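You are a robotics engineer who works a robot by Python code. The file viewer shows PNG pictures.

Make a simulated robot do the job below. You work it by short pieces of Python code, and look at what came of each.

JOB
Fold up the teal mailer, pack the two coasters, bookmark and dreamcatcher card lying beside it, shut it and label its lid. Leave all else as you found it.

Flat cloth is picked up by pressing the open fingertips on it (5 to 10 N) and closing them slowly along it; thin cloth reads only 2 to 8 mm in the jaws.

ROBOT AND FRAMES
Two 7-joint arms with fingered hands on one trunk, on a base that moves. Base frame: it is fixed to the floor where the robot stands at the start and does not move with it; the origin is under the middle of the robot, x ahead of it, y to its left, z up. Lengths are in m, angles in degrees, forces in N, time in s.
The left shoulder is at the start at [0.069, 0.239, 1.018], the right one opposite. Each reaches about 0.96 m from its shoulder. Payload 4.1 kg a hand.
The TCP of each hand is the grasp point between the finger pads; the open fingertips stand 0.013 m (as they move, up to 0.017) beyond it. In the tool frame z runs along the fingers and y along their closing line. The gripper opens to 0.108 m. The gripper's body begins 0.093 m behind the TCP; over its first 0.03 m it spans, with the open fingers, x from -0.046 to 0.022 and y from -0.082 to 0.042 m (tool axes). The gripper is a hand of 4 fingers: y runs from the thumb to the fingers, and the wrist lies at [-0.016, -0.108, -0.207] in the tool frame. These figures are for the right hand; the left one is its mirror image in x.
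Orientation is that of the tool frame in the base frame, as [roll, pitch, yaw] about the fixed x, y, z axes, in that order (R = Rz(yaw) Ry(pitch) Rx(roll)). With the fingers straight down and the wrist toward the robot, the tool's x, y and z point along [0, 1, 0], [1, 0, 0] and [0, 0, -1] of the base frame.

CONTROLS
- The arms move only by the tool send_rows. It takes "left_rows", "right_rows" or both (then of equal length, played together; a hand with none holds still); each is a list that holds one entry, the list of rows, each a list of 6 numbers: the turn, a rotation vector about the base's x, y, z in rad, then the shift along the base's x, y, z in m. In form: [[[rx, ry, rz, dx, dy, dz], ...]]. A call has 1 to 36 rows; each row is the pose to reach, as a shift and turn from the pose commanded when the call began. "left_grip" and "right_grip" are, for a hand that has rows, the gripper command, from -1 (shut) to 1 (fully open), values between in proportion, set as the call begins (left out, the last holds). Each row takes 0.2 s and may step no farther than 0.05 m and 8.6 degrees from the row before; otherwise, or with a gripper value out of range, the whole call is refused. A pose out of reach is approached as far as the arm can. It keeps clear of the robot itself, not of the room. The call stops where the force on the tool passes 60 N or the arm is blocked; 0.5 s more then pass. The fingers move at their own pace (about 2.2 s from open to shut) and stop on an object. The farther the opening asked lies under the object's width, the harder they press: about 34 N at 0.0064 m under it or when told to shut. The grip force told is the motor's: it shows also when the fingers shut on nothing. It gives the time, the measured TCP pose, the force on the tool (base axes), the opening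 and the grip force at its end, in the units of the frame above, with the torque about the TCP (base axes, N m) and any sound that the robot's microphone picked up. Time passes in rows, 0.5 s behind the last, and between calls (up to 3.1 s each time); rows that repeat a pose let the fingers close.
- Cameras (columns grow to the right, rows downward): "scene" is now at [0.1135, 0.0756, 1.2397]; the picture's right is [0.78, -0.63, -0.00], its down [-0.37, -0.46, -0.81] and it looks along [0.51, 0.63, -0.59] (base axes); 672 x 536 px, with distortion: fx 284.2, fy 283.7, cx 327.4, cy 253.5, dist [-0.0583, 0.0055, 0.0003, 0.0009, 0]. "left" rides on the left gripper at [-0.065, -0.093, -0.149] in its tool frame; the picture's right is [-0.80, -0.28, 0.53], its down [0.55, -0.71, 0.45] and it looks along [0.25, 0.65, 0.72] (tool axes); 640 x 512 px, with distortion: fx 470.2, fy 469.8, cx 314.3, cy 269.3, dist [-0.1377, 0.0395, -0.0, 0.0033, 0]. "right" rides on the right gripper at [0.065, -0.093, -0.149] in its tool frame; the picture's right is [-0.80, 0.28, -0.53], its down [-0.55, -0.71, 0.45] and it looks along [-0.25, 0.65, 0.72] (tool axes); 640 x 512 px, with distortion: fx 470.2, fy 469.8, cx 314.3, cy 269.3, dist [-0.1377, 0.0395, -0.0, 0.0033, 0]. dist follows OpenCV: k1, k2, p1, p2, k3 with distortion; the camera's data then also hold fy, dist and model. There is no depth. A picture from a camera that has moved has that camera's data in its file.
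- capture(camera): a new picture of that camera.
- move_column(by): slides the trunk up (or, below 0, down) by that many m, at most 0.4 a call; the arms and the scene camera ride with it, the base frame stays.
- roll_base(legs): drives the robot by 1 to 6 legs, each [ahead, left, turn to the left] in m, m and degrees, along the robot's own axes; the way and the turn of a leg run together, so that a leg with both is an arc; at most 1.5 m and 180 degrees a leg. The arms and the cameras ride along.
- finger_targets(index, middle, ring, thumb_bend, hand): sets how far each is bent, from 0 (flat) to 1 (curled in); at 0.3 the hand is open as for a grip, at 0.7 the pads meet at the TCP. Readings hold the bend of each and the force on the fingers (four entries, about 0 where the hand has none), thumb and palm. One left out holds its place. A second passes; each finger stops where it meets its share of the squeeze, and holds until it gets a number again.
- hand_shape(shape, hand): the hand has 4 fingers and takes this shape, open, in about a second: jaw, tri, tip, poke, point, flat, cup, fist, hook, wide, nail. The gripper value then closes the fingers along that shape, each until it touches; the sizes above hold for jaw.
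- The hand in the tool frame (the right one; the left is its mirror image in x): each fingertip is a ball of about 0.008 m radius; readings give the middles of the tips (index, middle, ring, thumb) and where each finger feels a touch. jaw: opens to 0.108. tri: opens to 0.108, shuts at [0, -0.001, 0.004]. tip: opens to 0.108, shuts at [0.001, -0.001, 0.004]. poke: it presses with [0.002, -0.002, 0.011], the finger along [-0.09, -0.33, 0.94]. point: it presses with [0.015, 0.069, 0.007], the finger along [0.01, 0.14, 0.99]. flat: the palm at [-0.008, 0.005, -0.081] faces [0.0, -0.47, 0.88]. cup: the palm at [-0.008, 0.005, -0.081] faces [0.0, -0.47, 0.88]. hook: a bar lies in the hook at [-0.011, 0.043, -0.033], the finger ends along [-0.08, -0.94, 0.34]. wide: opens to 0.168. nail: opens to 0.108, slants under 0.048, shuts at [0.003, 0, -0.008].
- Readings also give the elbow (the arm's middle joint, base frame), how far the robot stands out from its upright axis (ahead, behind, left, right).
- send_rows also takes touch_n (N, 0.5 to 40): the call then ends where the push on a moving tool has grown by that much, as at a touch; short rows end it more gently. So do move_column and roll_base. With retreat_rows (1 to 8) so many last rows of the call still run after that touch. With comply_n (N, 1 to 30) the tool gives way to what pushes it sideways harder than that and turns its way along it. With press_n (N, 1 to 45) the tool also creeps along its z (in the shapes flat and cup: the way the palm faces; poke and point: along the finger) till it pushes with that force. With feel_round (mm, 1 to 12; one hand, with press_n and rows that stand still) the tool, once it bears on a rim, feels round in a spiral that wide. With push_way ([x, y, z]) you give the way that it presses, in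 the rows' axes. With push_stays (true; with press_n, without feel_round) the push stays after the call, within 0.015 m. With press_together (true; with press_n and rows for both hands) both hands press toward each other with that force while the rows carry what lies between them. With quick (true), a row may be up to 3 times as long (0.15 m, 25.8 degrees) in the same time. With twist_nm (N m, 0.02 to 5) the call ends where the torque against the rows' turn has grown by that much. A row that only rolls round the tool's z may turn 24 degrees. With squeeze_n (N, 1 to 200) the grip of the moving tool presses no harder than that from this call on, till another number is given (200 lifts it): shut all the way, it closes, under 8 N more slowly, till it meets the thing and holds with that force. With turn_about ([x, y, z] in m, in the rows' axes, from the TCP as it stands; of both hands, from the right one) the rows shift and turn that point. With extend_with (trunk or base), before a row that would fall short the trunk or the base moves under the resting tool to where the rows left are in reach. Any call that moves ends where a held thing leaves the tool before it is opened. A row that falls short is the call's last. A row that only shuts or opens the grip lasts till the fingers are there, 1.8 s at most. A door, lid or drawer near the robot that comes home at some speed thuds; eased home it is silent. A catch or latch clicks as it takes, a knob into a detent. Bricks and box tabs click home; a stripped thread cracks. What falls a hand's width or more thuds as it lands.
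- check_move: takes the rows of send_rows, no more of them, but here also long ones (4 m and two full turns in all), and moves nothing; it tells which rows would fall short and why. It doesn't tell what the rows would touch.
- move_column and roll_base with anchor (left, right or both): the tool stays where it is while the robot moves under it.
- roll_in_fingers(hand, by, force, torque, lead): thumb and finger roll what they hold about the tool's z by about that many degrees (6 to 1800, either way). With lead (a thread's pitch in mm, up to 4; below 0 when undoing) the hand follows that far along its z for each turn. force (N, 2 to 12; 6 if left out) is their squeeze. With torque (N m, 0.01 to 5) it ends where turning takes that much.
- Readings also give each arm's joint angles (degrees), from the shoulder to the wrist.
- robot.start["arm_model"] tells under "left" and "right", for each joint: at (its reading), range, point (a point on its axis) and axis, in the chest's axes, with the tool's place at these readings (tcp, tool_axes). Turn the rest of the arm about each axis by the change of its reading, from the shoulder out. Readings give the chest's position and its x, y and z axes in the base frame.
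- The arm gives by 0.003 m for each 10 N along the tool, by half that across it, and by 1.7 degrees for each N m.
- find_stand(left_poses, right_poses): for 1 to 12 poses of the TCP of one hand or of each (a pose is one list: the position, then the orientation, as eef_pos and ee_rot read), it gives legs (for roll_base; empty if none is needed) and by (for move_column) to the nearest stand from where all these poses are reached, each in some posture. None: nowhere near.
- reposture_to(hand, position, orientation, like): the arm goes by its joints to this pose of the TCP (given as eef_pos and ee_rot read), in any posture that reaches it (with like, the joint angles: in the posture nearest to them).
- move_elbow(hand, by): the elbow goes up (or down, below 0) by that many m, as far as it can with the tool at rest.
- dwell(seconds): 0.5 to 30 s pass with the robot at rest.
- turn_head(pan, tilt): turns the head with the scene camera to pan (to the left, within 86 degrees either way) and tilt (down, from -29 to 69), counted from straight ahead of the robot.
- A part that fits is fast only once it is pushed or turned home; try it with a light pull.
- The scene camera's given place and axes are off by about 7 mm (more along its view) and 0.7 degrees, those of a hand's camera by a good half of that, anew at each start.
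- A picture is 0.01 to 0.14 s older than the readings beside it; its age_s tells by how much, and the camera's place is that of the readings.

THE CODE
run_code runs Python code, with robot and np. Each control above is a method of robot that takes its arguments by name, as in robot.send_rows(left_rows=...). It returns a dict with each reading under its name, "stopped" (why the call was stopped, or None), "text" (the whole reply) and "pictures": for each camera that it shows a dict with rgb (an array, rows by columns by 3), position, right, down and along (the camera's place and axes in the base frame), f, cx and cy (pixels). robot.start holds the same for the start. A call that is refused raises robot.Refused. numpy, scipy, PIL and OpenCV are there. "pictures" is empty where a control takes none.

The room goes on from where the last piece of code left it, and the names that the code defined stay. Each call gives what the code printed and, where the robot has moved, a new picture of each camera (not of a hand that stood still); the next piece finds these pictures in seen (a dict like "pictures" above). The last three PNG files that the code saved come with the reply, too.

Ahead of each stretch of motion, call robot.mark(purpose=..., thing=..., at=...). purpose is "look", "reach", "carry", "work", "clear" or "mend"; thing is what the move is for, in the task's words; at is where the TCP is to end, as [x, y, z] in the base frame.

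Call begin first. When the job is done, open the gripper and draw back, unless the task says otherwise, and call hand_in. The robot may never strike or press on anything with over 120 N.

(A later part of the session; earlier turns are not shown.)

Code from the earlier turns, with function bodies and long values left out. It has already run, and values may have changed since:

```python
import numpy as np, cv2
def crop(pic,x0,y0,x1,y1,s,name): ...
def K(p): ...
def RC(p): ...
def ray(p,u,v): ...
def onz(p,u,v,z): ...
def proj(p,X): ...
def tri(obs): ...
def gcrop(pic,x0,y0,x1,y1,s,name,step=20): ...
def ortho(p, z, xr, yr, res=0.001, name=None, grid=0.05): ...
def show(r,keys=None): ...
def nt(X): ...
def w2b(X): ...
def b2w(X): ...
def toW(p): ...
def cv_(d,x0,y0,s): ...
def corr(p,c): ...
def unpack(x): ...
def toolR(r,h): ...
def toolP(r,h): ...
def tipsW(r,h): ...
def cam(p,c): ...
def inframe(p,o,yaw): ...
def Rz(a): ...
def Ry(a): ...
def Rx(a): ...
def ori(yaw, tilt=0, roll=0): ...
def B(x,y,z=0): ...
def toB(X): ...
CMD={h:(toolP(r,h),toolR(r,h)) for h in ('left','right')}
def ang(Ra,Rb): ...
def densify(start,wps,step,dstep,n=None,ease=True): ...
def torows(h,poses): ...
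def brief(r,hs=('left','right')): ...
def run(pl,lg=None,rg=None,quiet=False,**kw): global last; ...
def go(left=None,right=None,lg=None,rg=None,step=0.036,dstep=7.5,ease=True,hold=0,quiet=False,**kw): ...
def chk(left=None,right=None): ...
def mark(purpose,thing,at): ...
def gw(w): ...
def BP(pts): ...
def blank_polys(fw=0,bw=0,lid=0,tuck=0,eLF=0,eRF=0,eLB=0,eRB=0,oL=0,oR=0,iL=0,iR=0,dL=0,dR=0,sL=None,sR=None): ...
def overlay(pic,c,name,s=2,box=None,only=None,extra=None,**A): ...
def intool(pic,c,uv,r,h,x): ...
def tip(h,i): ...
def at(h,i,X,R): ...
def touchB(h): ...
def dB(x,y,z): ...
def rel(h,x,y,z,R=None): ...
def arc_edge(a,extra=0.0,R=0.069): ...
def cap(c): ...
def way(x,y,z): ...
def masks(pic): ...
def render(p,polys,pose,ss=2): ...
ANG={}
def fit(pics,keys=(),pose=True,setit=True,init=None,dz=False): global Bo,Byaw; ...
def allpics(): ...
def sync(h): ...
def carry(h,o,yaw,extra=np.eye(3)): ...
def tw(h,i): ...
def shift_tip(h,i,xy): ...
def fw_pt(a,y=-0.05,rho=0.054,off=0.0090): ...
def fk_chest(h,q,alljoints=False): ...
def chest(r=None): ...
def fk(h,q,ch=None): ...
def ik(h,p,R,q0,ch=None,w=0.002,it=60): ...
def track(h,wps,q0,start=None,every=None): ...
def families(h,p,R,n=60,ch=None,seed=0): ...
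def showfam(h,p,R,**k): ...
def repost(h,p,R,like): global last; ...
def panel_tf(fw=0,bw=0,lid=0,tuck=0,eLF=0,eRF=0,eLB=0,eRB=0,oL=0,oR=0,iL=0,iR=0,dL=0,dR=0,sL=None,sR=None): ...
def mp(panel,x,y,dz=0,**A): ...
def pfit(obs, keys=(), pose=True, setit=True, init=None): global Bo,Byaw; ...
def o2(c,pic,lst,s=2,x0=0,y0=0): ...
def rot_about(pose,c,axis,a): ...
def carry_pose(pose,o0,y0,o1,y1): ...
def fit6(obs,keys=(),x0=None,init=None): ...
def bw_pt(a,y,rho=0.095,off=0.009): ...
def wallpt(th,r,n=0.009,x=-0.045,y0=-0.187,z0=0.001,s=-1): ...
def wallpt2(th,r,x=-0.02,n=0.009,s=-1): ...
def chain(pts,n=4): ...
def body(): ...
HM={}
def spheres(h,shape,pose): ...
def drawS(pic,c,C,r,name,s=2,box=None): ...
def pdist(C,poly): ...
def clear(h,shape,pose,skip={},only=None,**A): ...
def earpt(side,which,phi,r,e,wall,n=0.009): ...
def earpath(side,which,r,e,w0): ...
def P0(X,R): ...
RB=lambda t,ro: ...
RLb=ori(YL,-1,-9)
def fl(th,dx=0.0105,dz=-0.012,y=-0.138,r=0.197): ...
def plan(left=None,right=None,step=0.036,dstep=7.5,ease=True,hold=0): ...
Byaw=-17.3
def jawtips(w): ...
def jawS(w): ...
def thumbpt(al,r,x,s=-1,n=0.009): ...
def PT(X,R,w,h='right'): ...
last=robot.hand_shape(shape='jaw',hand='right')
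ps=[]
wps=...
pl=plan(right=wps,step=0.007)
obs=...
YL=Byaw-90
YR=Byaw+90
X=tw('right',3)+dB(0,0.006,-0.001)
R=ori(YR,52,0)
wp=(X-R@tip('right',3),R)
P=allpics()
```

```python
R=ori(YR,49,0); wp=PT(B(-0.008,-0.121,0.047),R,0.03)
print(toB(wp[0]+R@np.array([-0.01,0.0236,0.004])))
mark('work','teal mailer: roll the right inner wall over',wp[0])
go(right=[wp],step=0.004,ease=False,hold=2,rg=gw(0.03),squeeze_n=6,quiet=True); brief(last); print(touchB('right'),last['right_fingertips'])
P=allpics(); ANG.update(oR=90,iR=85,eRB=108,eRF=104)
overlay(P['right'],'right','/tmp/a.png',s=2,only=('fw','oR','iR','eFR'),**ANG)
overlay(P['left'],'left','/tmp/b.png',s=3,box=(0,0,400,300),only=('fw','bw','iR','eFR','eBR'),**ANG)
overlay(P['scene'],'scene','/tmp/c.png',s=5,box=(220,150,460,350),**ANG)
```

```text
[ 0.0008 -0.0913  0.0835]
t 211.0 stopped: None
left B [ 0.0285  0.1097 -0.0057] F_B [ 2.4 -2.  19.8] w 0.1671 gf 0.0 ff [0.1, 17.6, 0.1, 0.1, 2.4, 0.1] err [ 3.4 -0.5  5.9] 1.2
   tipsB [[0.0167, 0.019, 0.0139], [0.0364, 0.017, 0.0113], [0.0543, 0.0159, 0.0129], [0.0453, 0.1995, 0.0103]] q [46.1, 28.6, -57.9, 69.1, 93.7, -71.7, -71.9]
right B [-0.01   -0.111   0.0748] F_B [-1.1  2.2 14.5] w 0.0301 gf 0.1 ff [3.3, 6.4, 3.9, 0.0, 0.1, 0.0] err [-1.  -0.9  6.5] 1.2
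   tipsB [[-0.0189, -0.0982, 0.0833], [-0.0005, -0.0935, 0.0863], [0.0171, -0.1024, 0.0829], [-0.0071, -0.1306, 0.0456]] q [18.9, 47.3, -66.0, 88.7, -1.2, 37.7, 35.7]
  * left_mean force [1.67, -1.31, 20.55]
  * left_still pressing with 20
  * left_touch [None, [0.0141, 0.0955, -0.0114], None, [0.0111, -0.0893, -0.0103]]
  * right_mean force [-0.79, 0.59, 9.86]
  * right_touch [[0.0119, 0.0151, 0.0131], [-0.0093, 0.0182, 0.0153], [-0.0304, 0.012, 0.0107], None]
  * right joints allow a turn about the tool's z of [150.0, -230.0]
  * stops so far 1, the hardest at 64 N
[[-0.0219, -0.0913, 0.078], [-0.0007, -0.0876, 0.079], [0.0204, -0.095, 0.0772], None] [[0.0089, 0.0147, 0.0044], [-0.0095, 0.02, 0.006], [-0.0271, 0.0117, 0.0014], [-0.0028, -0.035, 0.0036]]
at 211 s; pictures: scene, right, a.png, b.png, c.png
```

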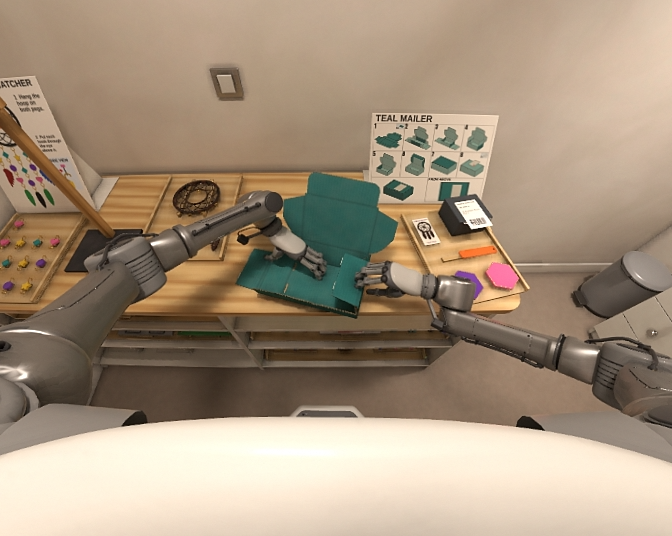

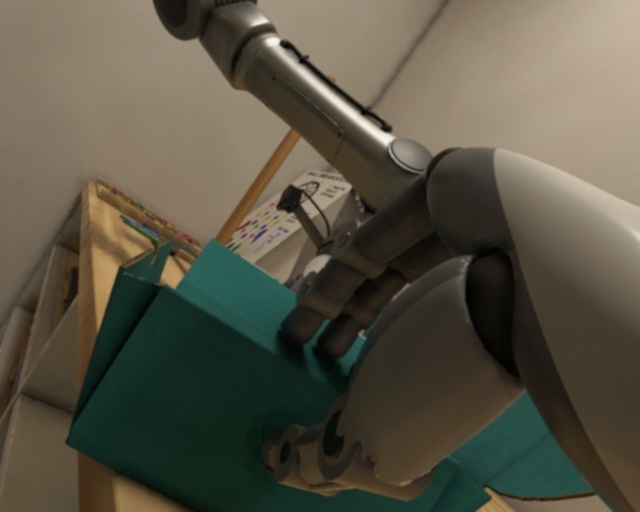

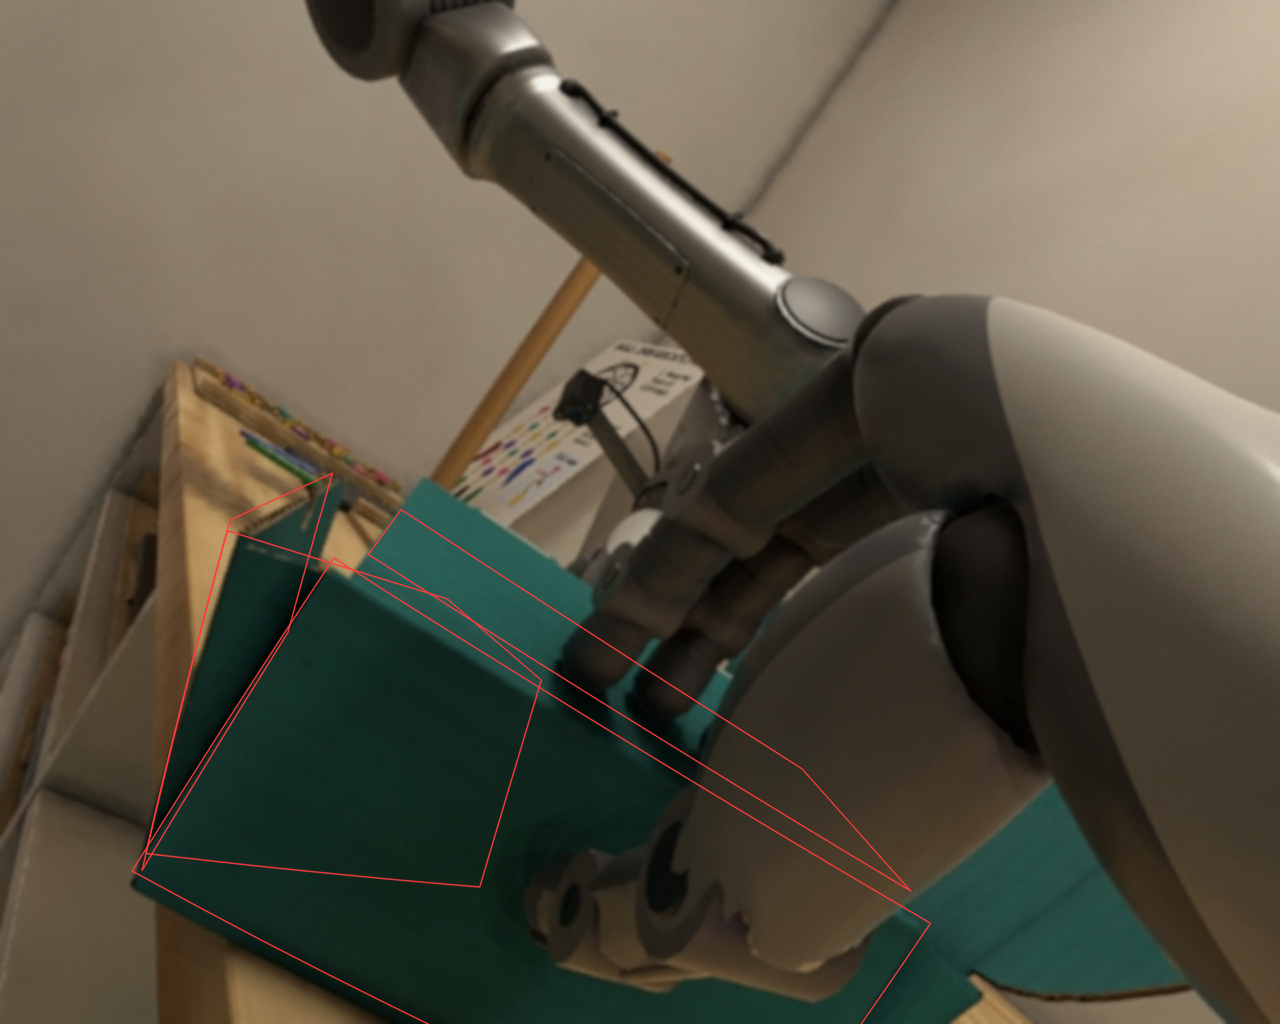

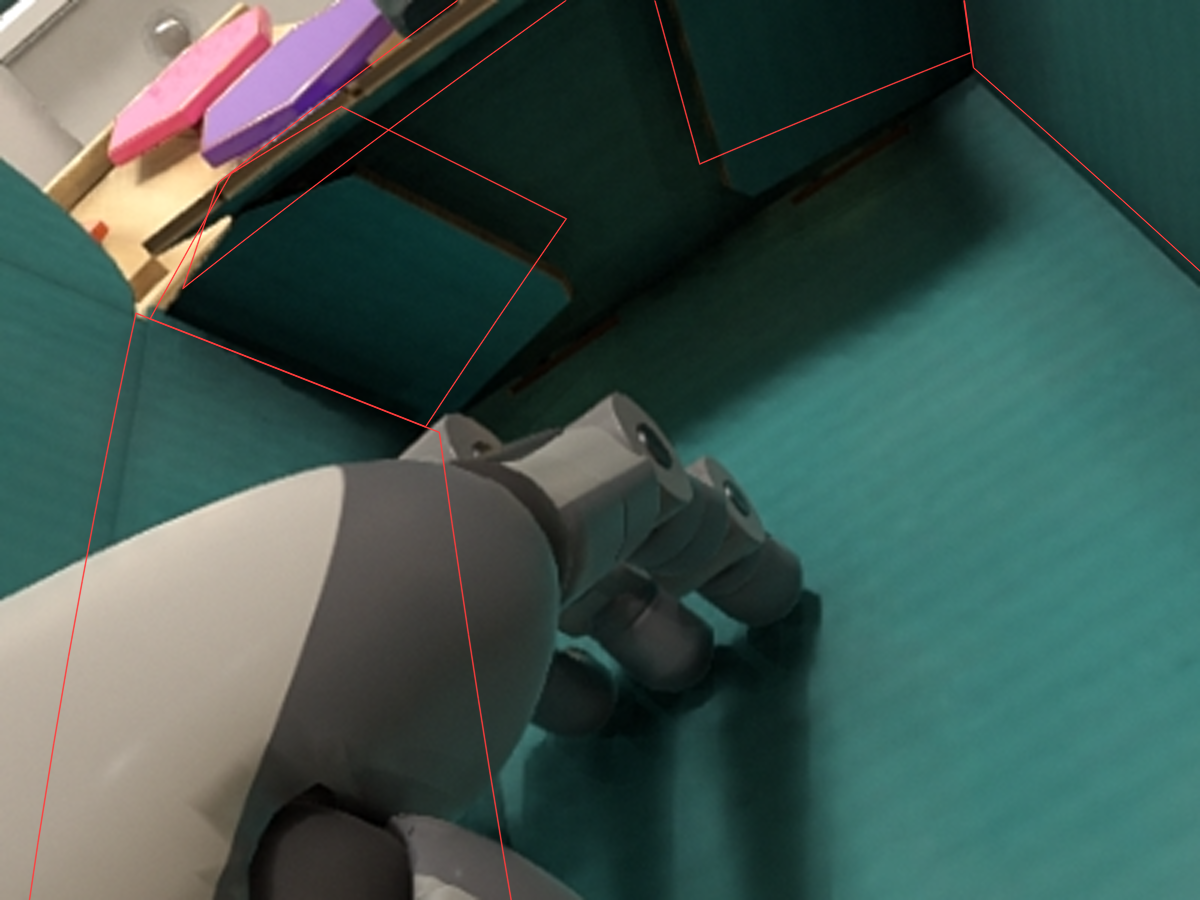

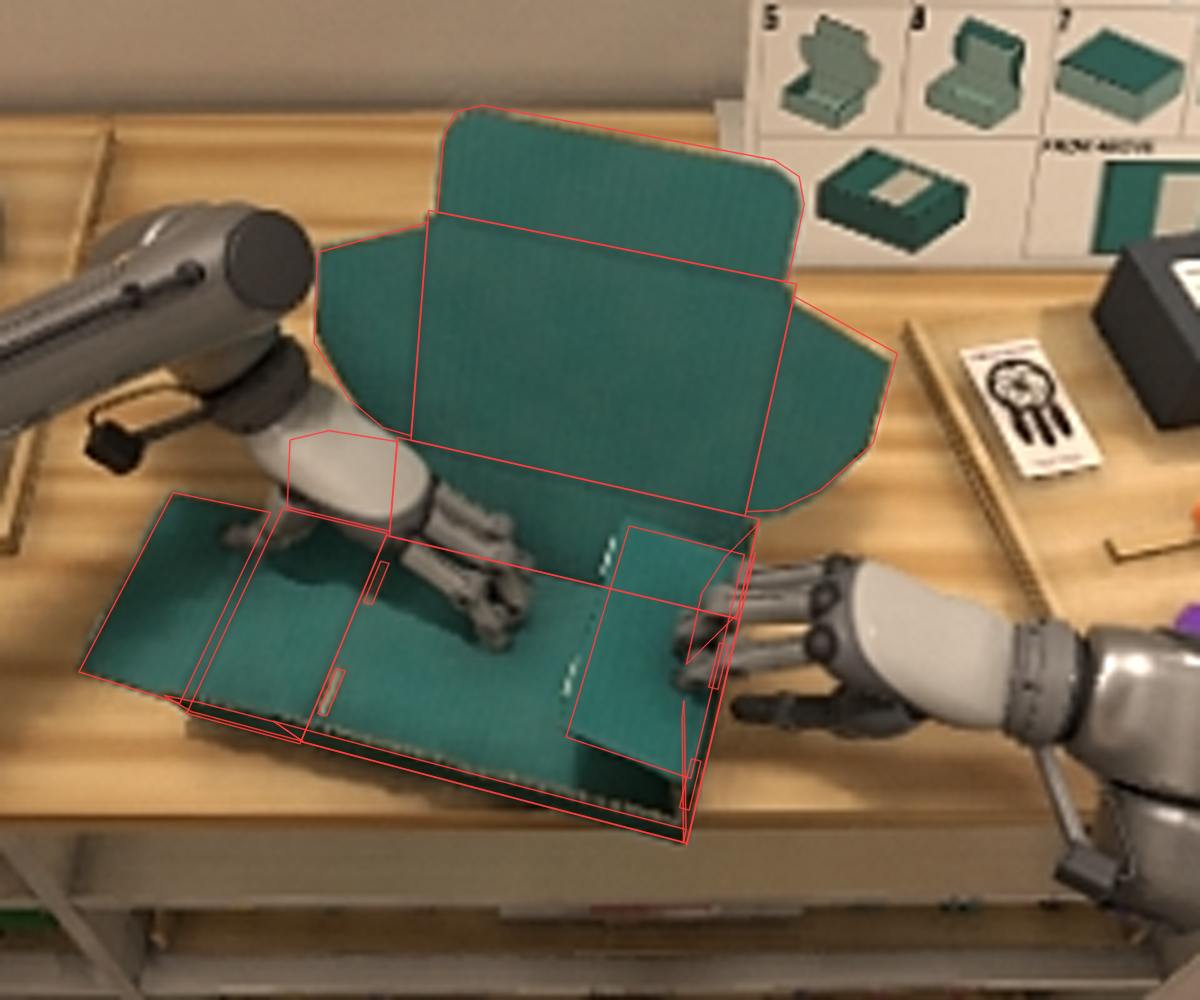

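```python
ANG.update(oR=95,iR=85,eRB=120,eRF=112,fw=76,bw=66,dL=18)
def tuckpt(th,y=-0.035,dx=0.0105,dz=-0.014): t=np.radians(th); return B(0.0745+0.2785*np.cos(t)+dx,y,0.0015+0.2785*np.sin(t)+dz)
def PL(X,R,w,i=1): return (np.asarray(X)-R@(jawtips(w)[i]*[-1,1,1]),R)
RH=ori(Byaw-12,6,0)
wA=[(CMD['left'][0]+dB(-0.006,0,0.03),RLb),(B(0.0,0.09,0.13),ori(YL+25,0,0)),(B(0.04,0.03,0.25),ori(YL+55,4,0)),PL(tuckpt(67,dx=0.0,dz=0.028),RH,0.1),PL(tuckpt(67,dx=0.02,dz=0.008),RH,0.1),PL(tuckpt(67,dx=0.017),RH,0.1)]
HM['j']=jawS(0.1)
for w in wA:
    c=clear('left','wide' if w is wA[0] or w is wA[1] else 'j',w); print(sorted(c.items(),key=lambda x:x[1][0])[:2])
wP=[PL(tuckpt(t),RH,0.1) for t in (75,83,90)]
track('left',wA+wP,last['left_joint angles'],start=CMD['left'])
chk(left=wA+wP)
```

```text
[('base', (0.0235, 12)), ('iL', (0.0237, 36))]
[('lid', (0.0597, 24)), ('iR', (0.0749, 0))]
[('tuck', (0.0608, 24)), ('lid', (0.0665, 24))]
[('tuck', (0.0181, 0)), ('lid', (0.0793, 0))]
[('tuck', (0.0106, 0)), ('lid', (0.0688, 0))]
[('tuck', (0.0058, 2)), ('lid', (0.0494, 0))]
[0.019 0.109 0.018] [ 46.  31. -58.  75.  94. -72. -67.] err 0.0000 elbow [0.38 0.82 1.13] wrist [0.65 0.65 1.02]
[0.   0.09 0.13] [ 39.  46. -54. 113.  70. -58. -19.] err 0.0000 elbow [0.32 0.92 1.15] wrist [0.55 0.66 1.14]
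[0.04 0.03 0.25] [ 42.  38. -49. 123.  43. -72.  27.] err 0.0000 elbow [0.35 0.87 1.14] wrist [0.51 0.58 1.25]
[ 0.124 -0.033  0.285] [ 51.  21. -52. 110.  26. -84.  49.] err 0.0000 elbow [0.41 0.75 1.14] wrist [0.53 0.47 1.28]
[ 0.144 -0.033  0.265] [ 51.  20. -52. 104.  25. -80.  47.] err 0.0000 elbow [0.41 0.74 1.13] wrist [0.55 0.46 1.26]
[ 0.141 -0.033  0.243] [ 49.  20. -54. 104.  23. -78.  47.] err 0.0000 elbow [0.4  0.75 1.12] wrist [0.55 0.47 1.24]
[ 0.098 -0.033  0.255] [ 47.  22. -54. 113.  22. -84.  50.] err 0.0000 elbow [0.39 0.76 1.11] wrist [0.51 0.48 1.25]
[ 0.06  -0.033  0.263] [ 44.  23. -54. 121.  20. -89.  52.] err 0.0000 elbow [0.38 0.78 1.1 ] wrist [0.47 0.49 1.26]
[ 0.026 -0.033  0.265] [ 42.  24. -55. 127.  18. -93.  54.] err 0.0000 elbow [0.36 0.78 1.1 ] wrist [0.44 0.5  1.26]
every row is in reach
left fingertips at the last pose, as now bent (base frame): [[0.431, 0.588, 1.086], [0.433, 0.607, 1.086], [0.434, 0.625, 1.089], [0.251, 0.618, 1.072]]
at 211 s; pictures: scene
```

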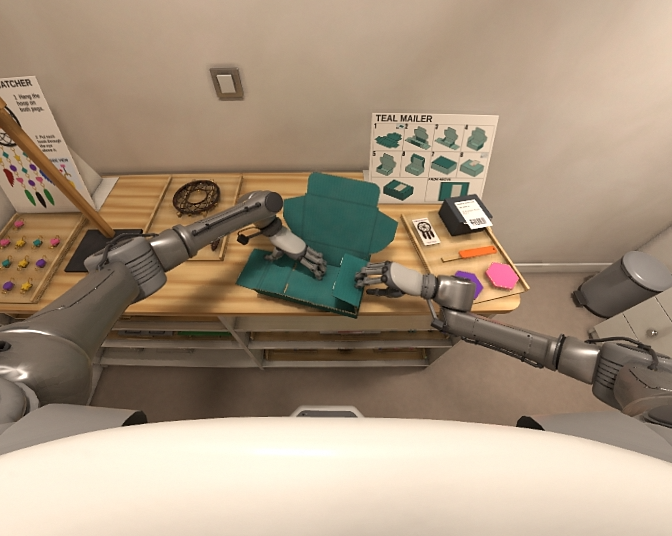

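```python
sync('right')
mark('work','teal mailer: hold the right wall down',CMD['right'][0])
go(right=[rel('right',0,0,0)],hold=1,press_n=11,push_stays=True,push_way=[0,0,-1],quiet=True); brief(last,('right',))
sync('left'); wA[0]=(CMD['left'][0]+dB(-0.006,0,0.035),RLb)
mark('reach','teal mailer: lid',wA[-1][0])
go(left=wA[:1],step=0.02,ease=False,quiet=True)
go(left=wA[1:],lg=0.19,step=0.04,quiet=True); brief(last); print(last['left_fingertips'])
P=allpics()
overlay(P['right'],'right','/tmp/a.png',s=2,only=('fw','oR','iR','eFR'),**ANG)
overlay(P['left'],'left','/tmp/b.png',s=2,**ANG)
overlay(P['scene'],'scene','/tmp/c.png',s=5,box=(220,150,460,350),**ANG)
```

```text
t 212.0 stopped: None
right B [-0.0086 -0.1124  0.0701] F_B [ 0.9 -1.7  4.8] w 0.0332 gf 0.1 ff [1.0, 4.0, 0.1, 0.1, 0.0, 0.0] err [-0.2 -0.5  0.9] 0.0
   tipsB [[-0.0179, -0.0924, 0.0848], [0.0015, -0.0934, 0.0863], [0.019, -0.0977, 0.0873], [-0.0079, -0.1257, 0.0494]] q [18.9, 47.2, -66.2, 88.2, -1.2, 37.6, 35.6]
  * left_mean force [1.4, -1.31, 20.73]
  * left_still pressing with 20
  * left_touch [None, [0.0141, 0.0954, -0.0104], None, [0.0116, -0.0912, -0.0099]]
  * right_mean force [-0.04, -1.23, 3.79]
  * right_still pressing with 11
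  * right_touch [[0.0109, 0.0226, 0.012], [-0.0092, 0.0234, 0.0118], None, None]
  * right joints allow a turn about the tool's z of [150.0, -230.0]
  * stops so far 1, the hardest at 64 N
t 216.2 stopped: None
left B [ 0.1384 -0.0309  0.2424] F_B [0.8 0.9 2. ] w 0.0985 gf 0.0 ff [1.5, 0.0, 0.1, 0.1, 0.0, 0.0] err [-2.3  2.5 -0.3] 3.0
   tipsB [[0.1944, -0.0517, 0.2411], [0.1972, -0.0331, 0.2418], [0.2, -0.0154, 0.2452], [0.0831, -0.0128, 0.2377]] q [50.3, 20.4, -53.4, 104.1, 26.0, -80.7, 47.9]
right B [-0.0079 -0.1101  0.0694] F_B [-0.4  2.1 11.4] w 0.0312 gf 0.3 ff [0.1, 11.7, 0.0, 0.0, 0.1, 0.0] err [1.1 1.4 0.2] 0.5
   tipsB [[-0.0169, -0.0921, 0.0833], [0.0021, -0.0929, 0.0846], [0.0195, -0.0955, 0.0868], [-0.007, -0.1233, 0.0486]] q [18.9, 46.9, -66.0, 87.9, -1.2, 38.1, 35.2]
  * left_touch [[-0.011, 0.0493, -0.0108], None, None, None]
  * right_still pressing with 11
  * right_touch [None, [-0.0082, 0.0198, 0.0137], None, None]
  * left joints allow a turn about the tool's z of [210.0, -60.0]
  * stops so far 1, the hardest at 64 N
[[-0.0089, 0.0589, 0.0046], [0.0099, 0.0579, 0.0036], [0.0278, 0.0571, 0.0], [0.0064, -0.058, 0.0015]]
at 216 s; pictures: scene, right, left, a.png, b.png, c.png
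```

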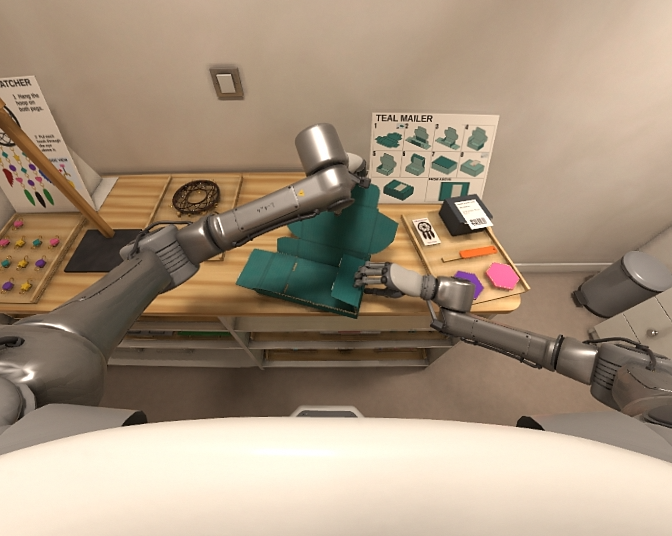

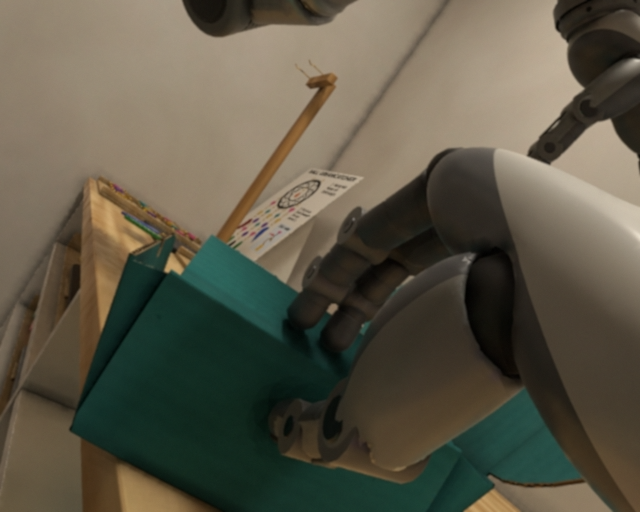

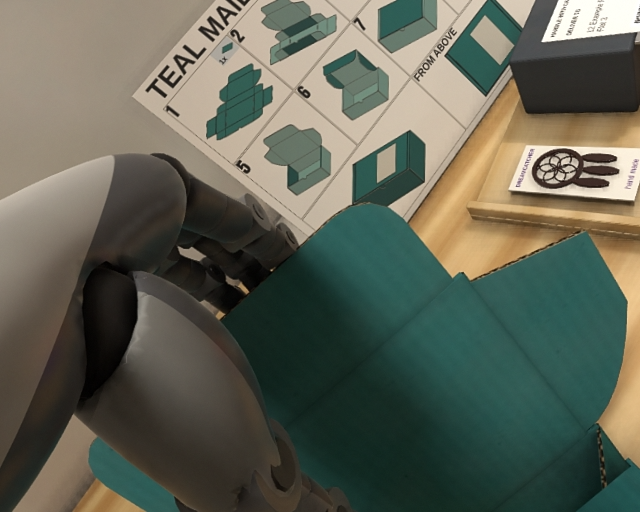

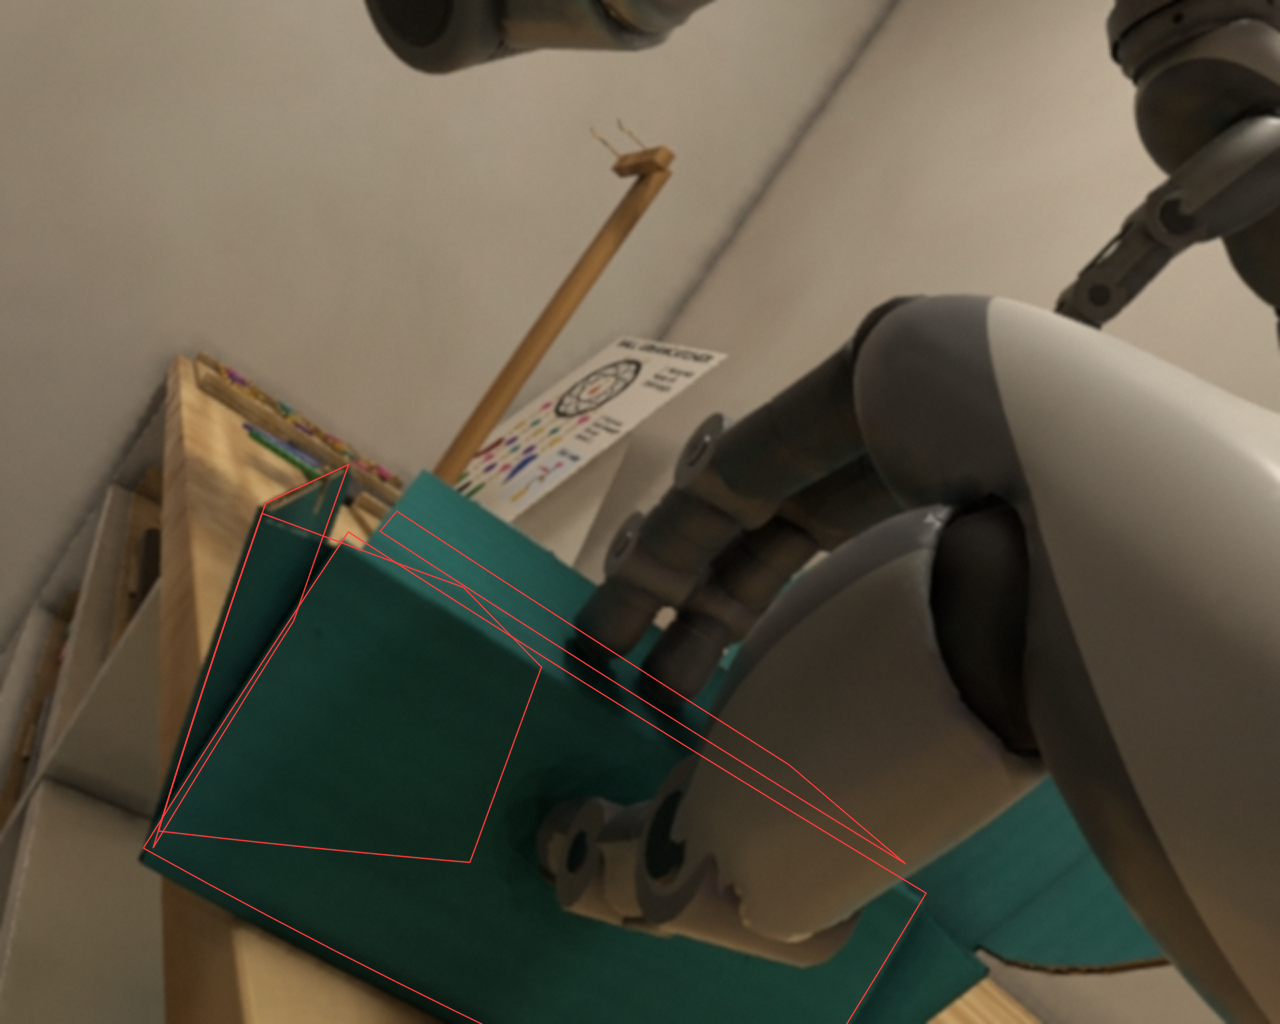

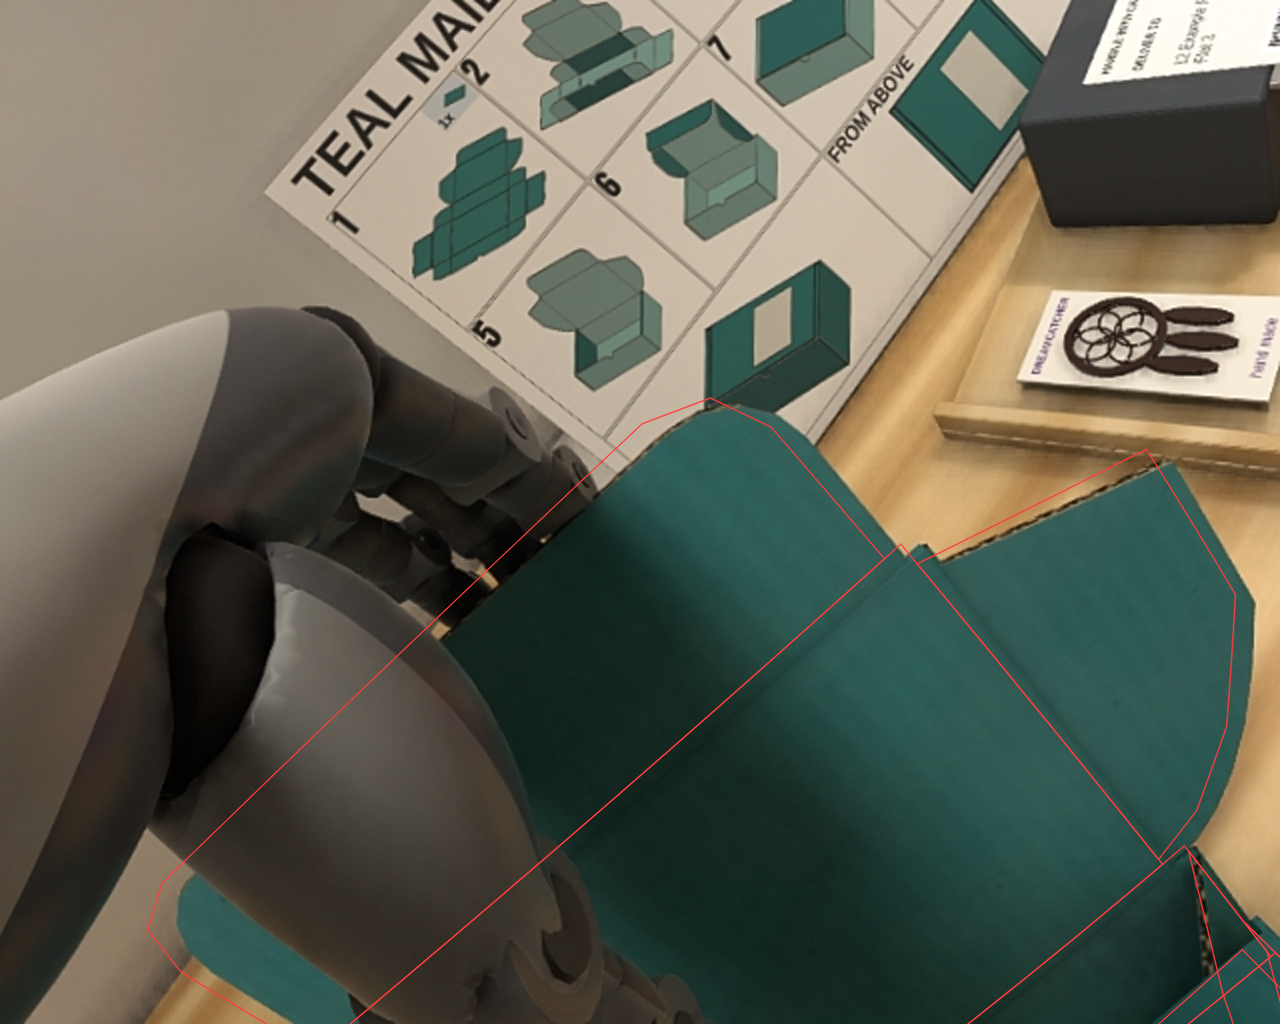

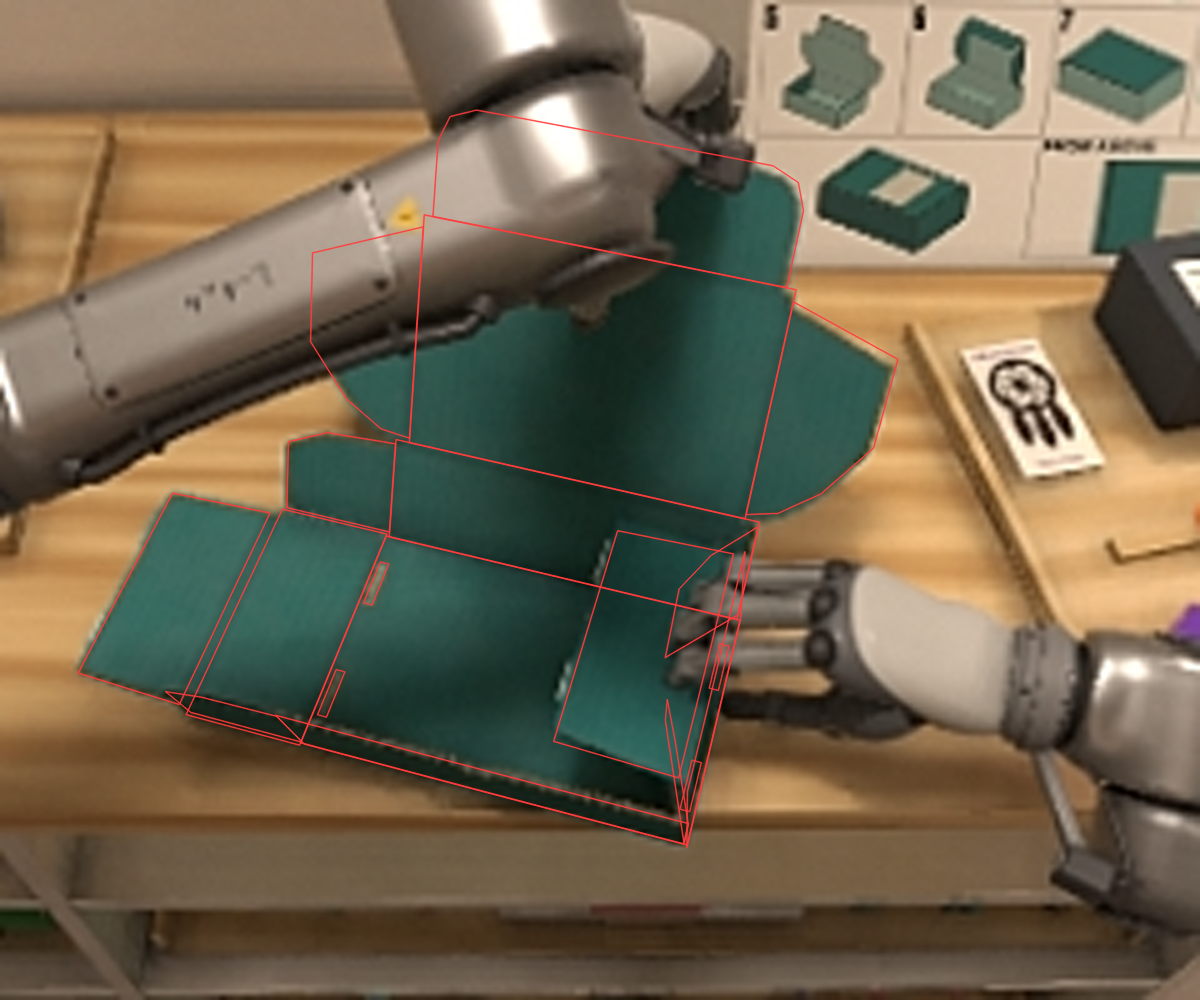

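```python
wP=[PL(tuckpt(t,dx=0.013),RH,0.1) for t in (75,83,91)]
mark('work','teal mailer: stand the back wall up',wP[-1][0])
go(left=wP,step=0.014,quiet=True); brief(last); print(touchB('left'),touchB('right'))
P=allpics(); ANG.update(bw=86,lid=5)
overlay(P['right'],'right','/tmp/a.png',s=2,only=('fw','oR','iR','eFR','bw','eBR'),**ANG)
overlay(P['left'],'left','/tmp/b.png',s=2,**ANG)
overlay(P['scene'],'scene','/tmp/c.png',s=5,box=(220,150,460,350),**ANG)
```

```text
t 219.5 stopped: None
left B [ 0.0201 -0.0309  0.2613] F_B [ 1. -0.  0.] w 0.0984 gf 0.0 ff [0.5, 0.0, 0.0, 0.1, 0.1, 0.0] err [-2.9  2.6 -3.5] 3.0
   tipsB [[0.0748, -0.05, 0.2606], [0.079, -0.0331, 0.2607], [0.0817, -0.0154, 0.2641], [-0.0351, -0.0128, 0.2566]] q [43.6, 25.0, -55.7, 127.6, 22.0, -94.7, 55.6]
right B [-0.0078 -0.1122  0.0679] F_B [-1.7 -4.3 10. ] w 0.0314 gf 0.0 ff [0.0, 10.3, 0.0, 0.0, 0.0, 0.0] err [ 0.6 -0.5 -1.3] 0.6
   tipsB [[-0.0168, -0.0942, 0.0819], [0.0016, -0.0967, 0.0816], [0.0196, -0.0975, 0.0853], [-0.007, -0.1253, 0.0471]] q [18.8, 46.9, -66.2, 87.5, -1.2, 38.4, 35.2]
  * left_touch [[-0.0113, 0.0478, -0.0129], None, None, None]
  * right_still pressing with 11
  * right_touch [None, [-0.008, 0.018, 0.0112], None, None]
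  * left joints allow a turn about the tool's z of [250.0, -30.0]
  * stops so far 1, the hardest at 64 N
[[0.0639, -0.0515, 0.2769], None, None, None] [None, [0.0001, -0.092, 0.0745], None, None]
at 219 s; pictures: scene, left, a.png, b.png, c.png
```

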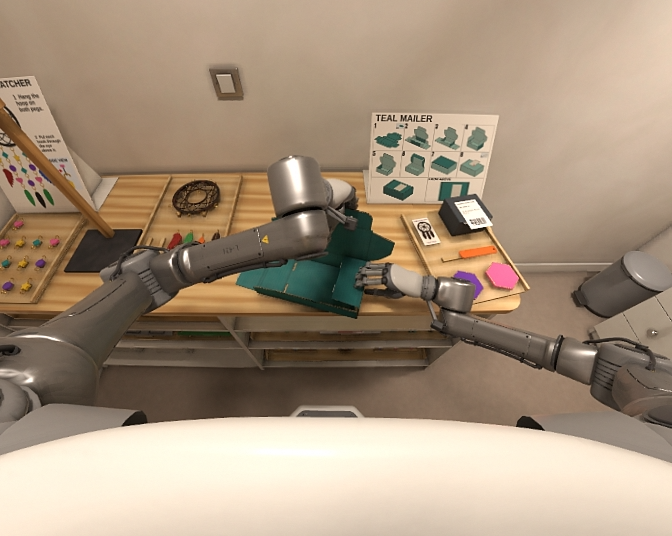

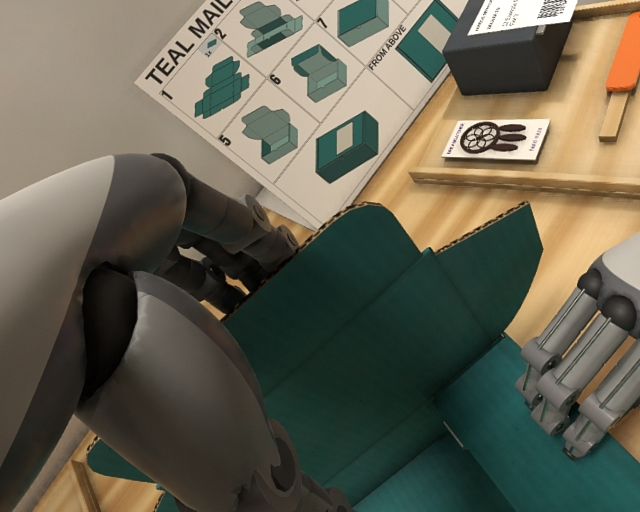

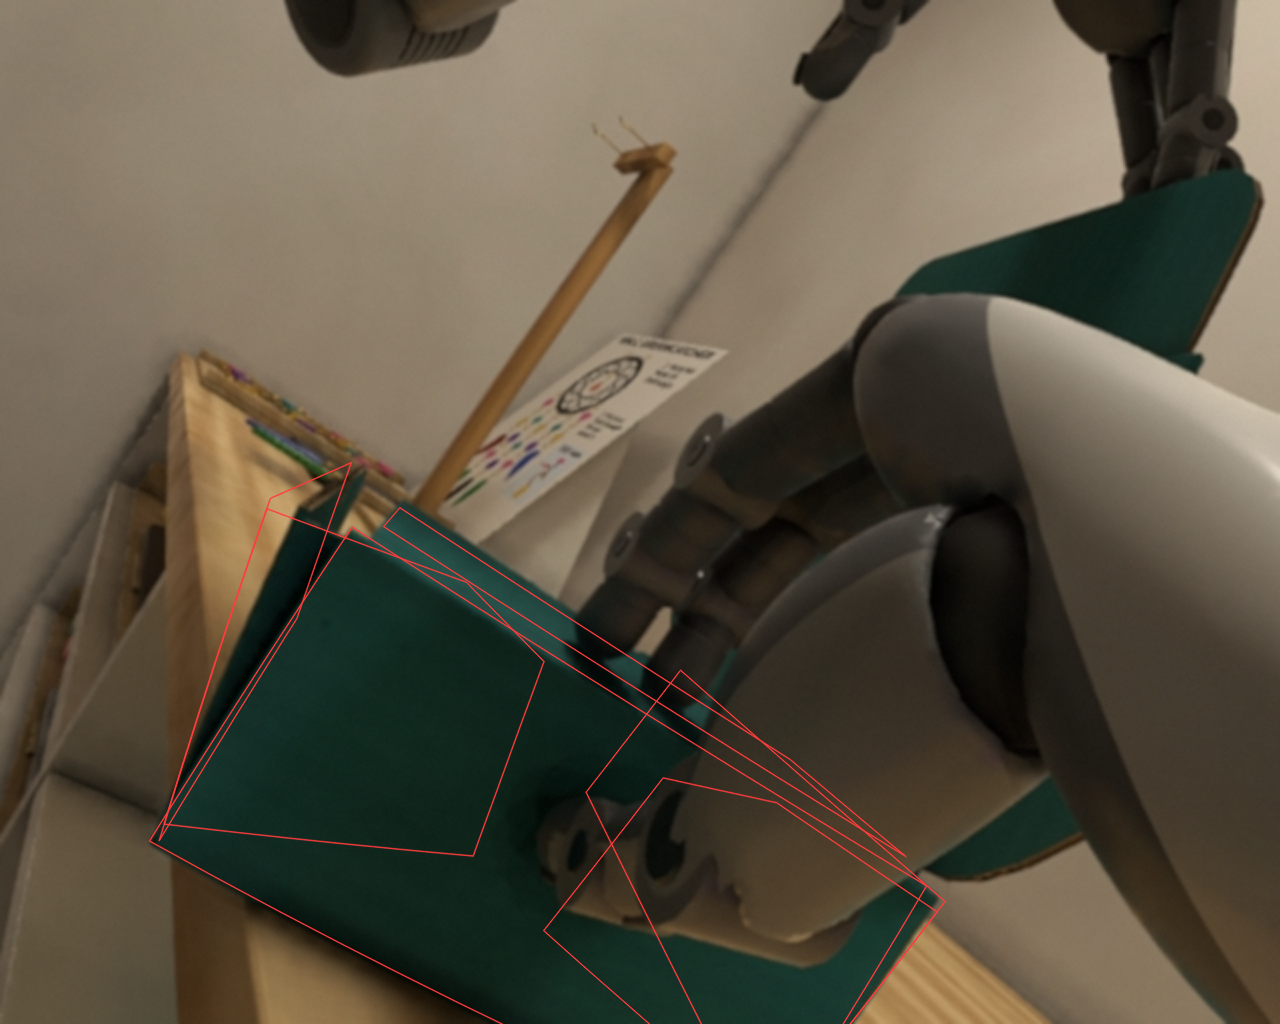

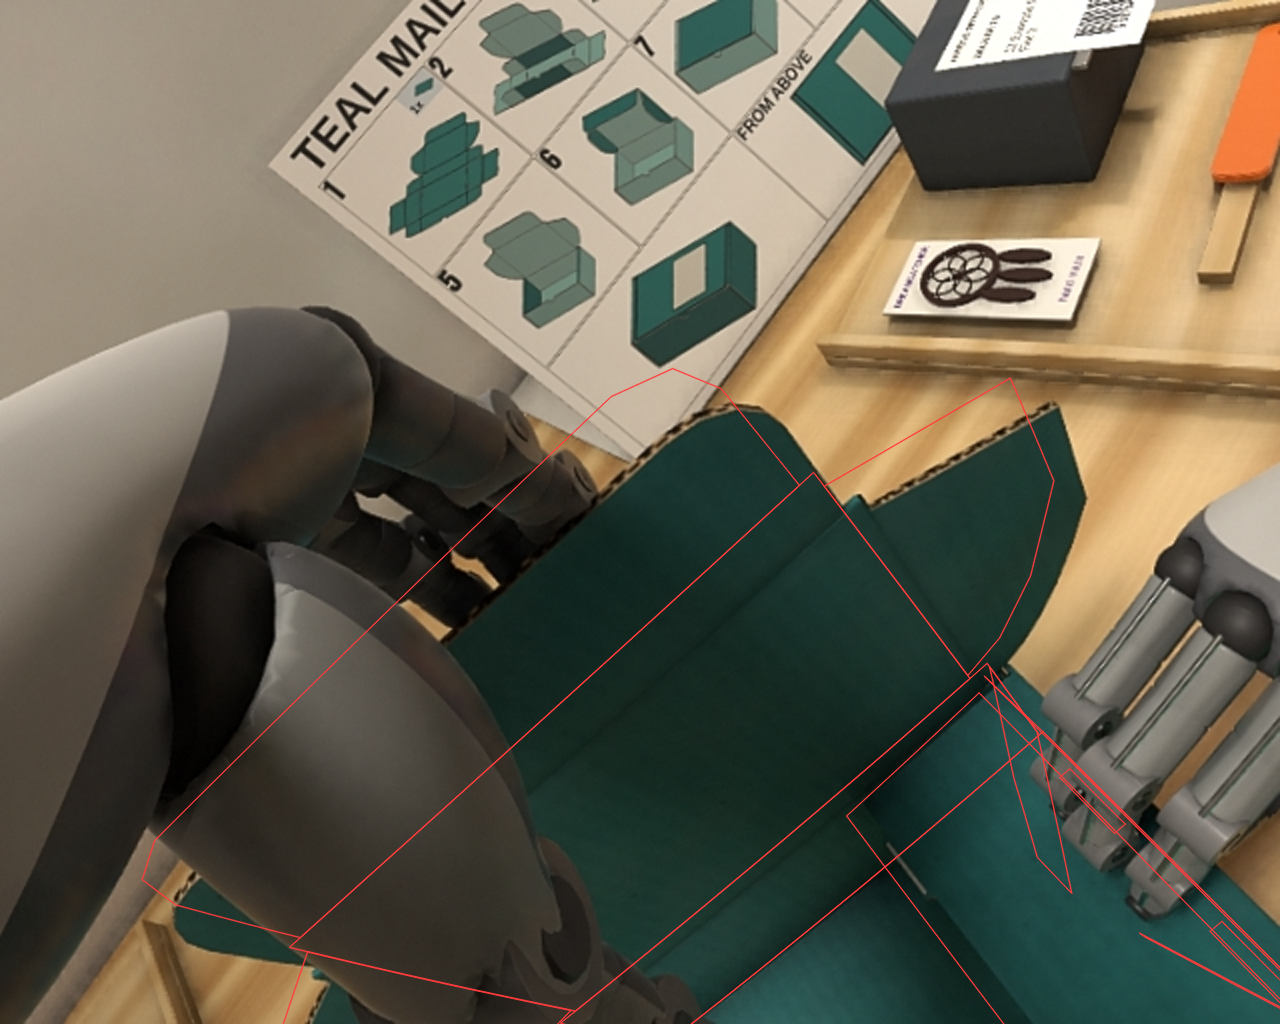

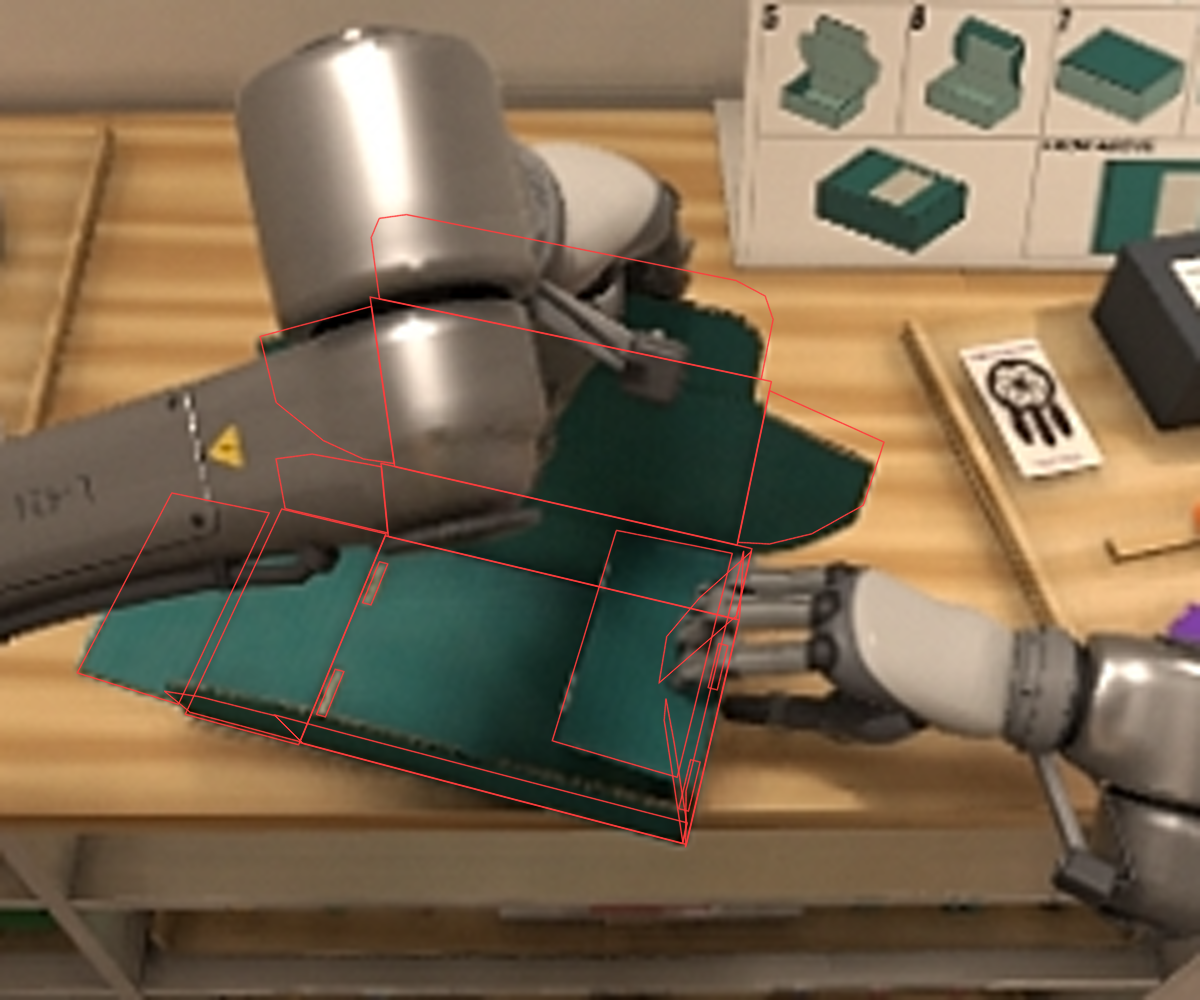

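```python
obs=o2('right',P['right'],[('oR',(-0.076,-0.113),(148,842)),('oR',(-0.076,-0.1835),(348,532)),('oR',(0.076,-0.1835),(938,893)),('fw',(-0.1435,-0.111),(300,508)),('iR',(-0.0685,-0.2565),(403,501))])
obs+=o2('left',P['left'],[('iR',(0.0685,-0.2565),(865,793)),('lid',(0.29,-0.1025),(858,497)),('bw',(0.1445,-0.111),(1006,668)),('dR',(0.263,-0.1625),(1056,406))])
obs+=o2('scene',P['scene'],[('iL',(-0.0685,0.2565),(80,668)),('base',(-0.0395,0.107),(331,691)),('base',(0.0395,0.107),(376,583))],s=5,x0=220,y0=150)
pfit(obs,keys=('fw','bw','iR','oR','lid'),init=dict(sR=70,oR=92,iR=95,fw=82,bw=88)); YL=Byaw-90;YR=Byaw+90
RD=ori(Byaw-8,0.5,0)
wd=[PL(tuckpt(84,dx=0.014),RH,0.1)+(0.012,),PL(tuckpt(81,dx=0.016,dz=0.0),RH,0.1)+(0.015,),PL(tuckpt(82,dx=0.008,dz=0.024),RH,0.1),(B(0.0,0.0,0.295),RH),(B(-0.012,0.03,0.2),RD),(B(-0.006,0.04,0.08),RD),(B(-0.003,0.04,0.0195),RD)]
for w in wd[2:]:
    HM['j']=jawS(0.085); c=clear('left','j',w,bw=83,lid=3); print(sorted(c.items(),key=lambda x:x[1][0])[:3])
track('left',wd,last['left_joint angles'],start=CMD['left'])
```

```text
pfit [  0.5291   0.459  -15.7472] {'fw': (81.5, 0.9), 'bw': (91.0, 1.0), 'iR': (88.6, 1.1), 'oR': (88.9, 0.8), 'lid': (4.1, 1.5)} res [ 0.2  0.4  0.8  0.5 -0.   1.  -0.5  0.4 -2.5 -0.2  0.  -0.   0.2 -0.1 -0.2  1.5  0.3  0.7  0.9  0.7  0.5  1.3 -0.1  0.6 -1.7 -0.8 -0.5 -0.   0.1  0.  -0.5
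 -0.1 -0.3 -0.8 -0.6 -0.6]
[('tuck', (0.0147, 0)), ('lid', (0.0756, 0)), ('dR', (0.0955, 0))]
[('tuck', (0.0375, 24)), ('lid', (0.079, 12)), ('dR', (0.1181, 0))]
[('lid', (0.0361, 27)), ('tuck', (0.0361, 27)), ('dL', (0.06, 27))]
[('fw', (0.0214, 36)), ('lid', (0.0217, 27)), ('bw', (0.0268, 24))]
[('base', (0.003, 0)), ('bw', (0.0127, 27)), ('fw', (0.0155, 36))]
[ 0.059 -0.033  0.263] [ 45.  24. -56. 121.  20. -89.  54.] err 0.0002 elbow [0.38 0.78 1.11] wrist [0.47 0.48 1.26]
[ 0.075 -0.033  0.275] [ 47.  24. -54. 119.  23. -89.  53.] err 0.0002 elbow [0.39 0.77 1.12] wrist [0.48 0.48 1.27]
[ 0.062 -0.033  0.3  ] [ 49.  24. -53. 123.  24. -93.  54.] err 0.0000 elbow [0.4  0.77 1.13] wrist [0.47 0.48 1.29]
[0.    0.    0.295] [ 42.  30. -52. 135.  23. -96.  55.] err 0.0000 elbow [0.37 0.82 1.11] wrist [0.42 0.53 1.29]
[-0.012  0.03   0.2  ] [ 34.  33. -56. 129.  18. -89.  54.] err 0.0000 elbow [0.32 0.84 1.08] wrist [0.43 0.55 1.21]
[-0.006  0.04   0.08 ] [ 26.  32. -61. 115.   9. -71.  52.] err 0.0000 elbow [0.27 0.85 1.05] wrist [0.44 0.56 1.09]
[-0.003  0.04   0.019] [ 23.  30. -63. 105.   5. -63.  52.] err 0.0000 elbow [0.25 0.84 1.03] wrist [0.44 0.56 1.03]
at 219 s; pictures: none, as the robot has not moved
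```

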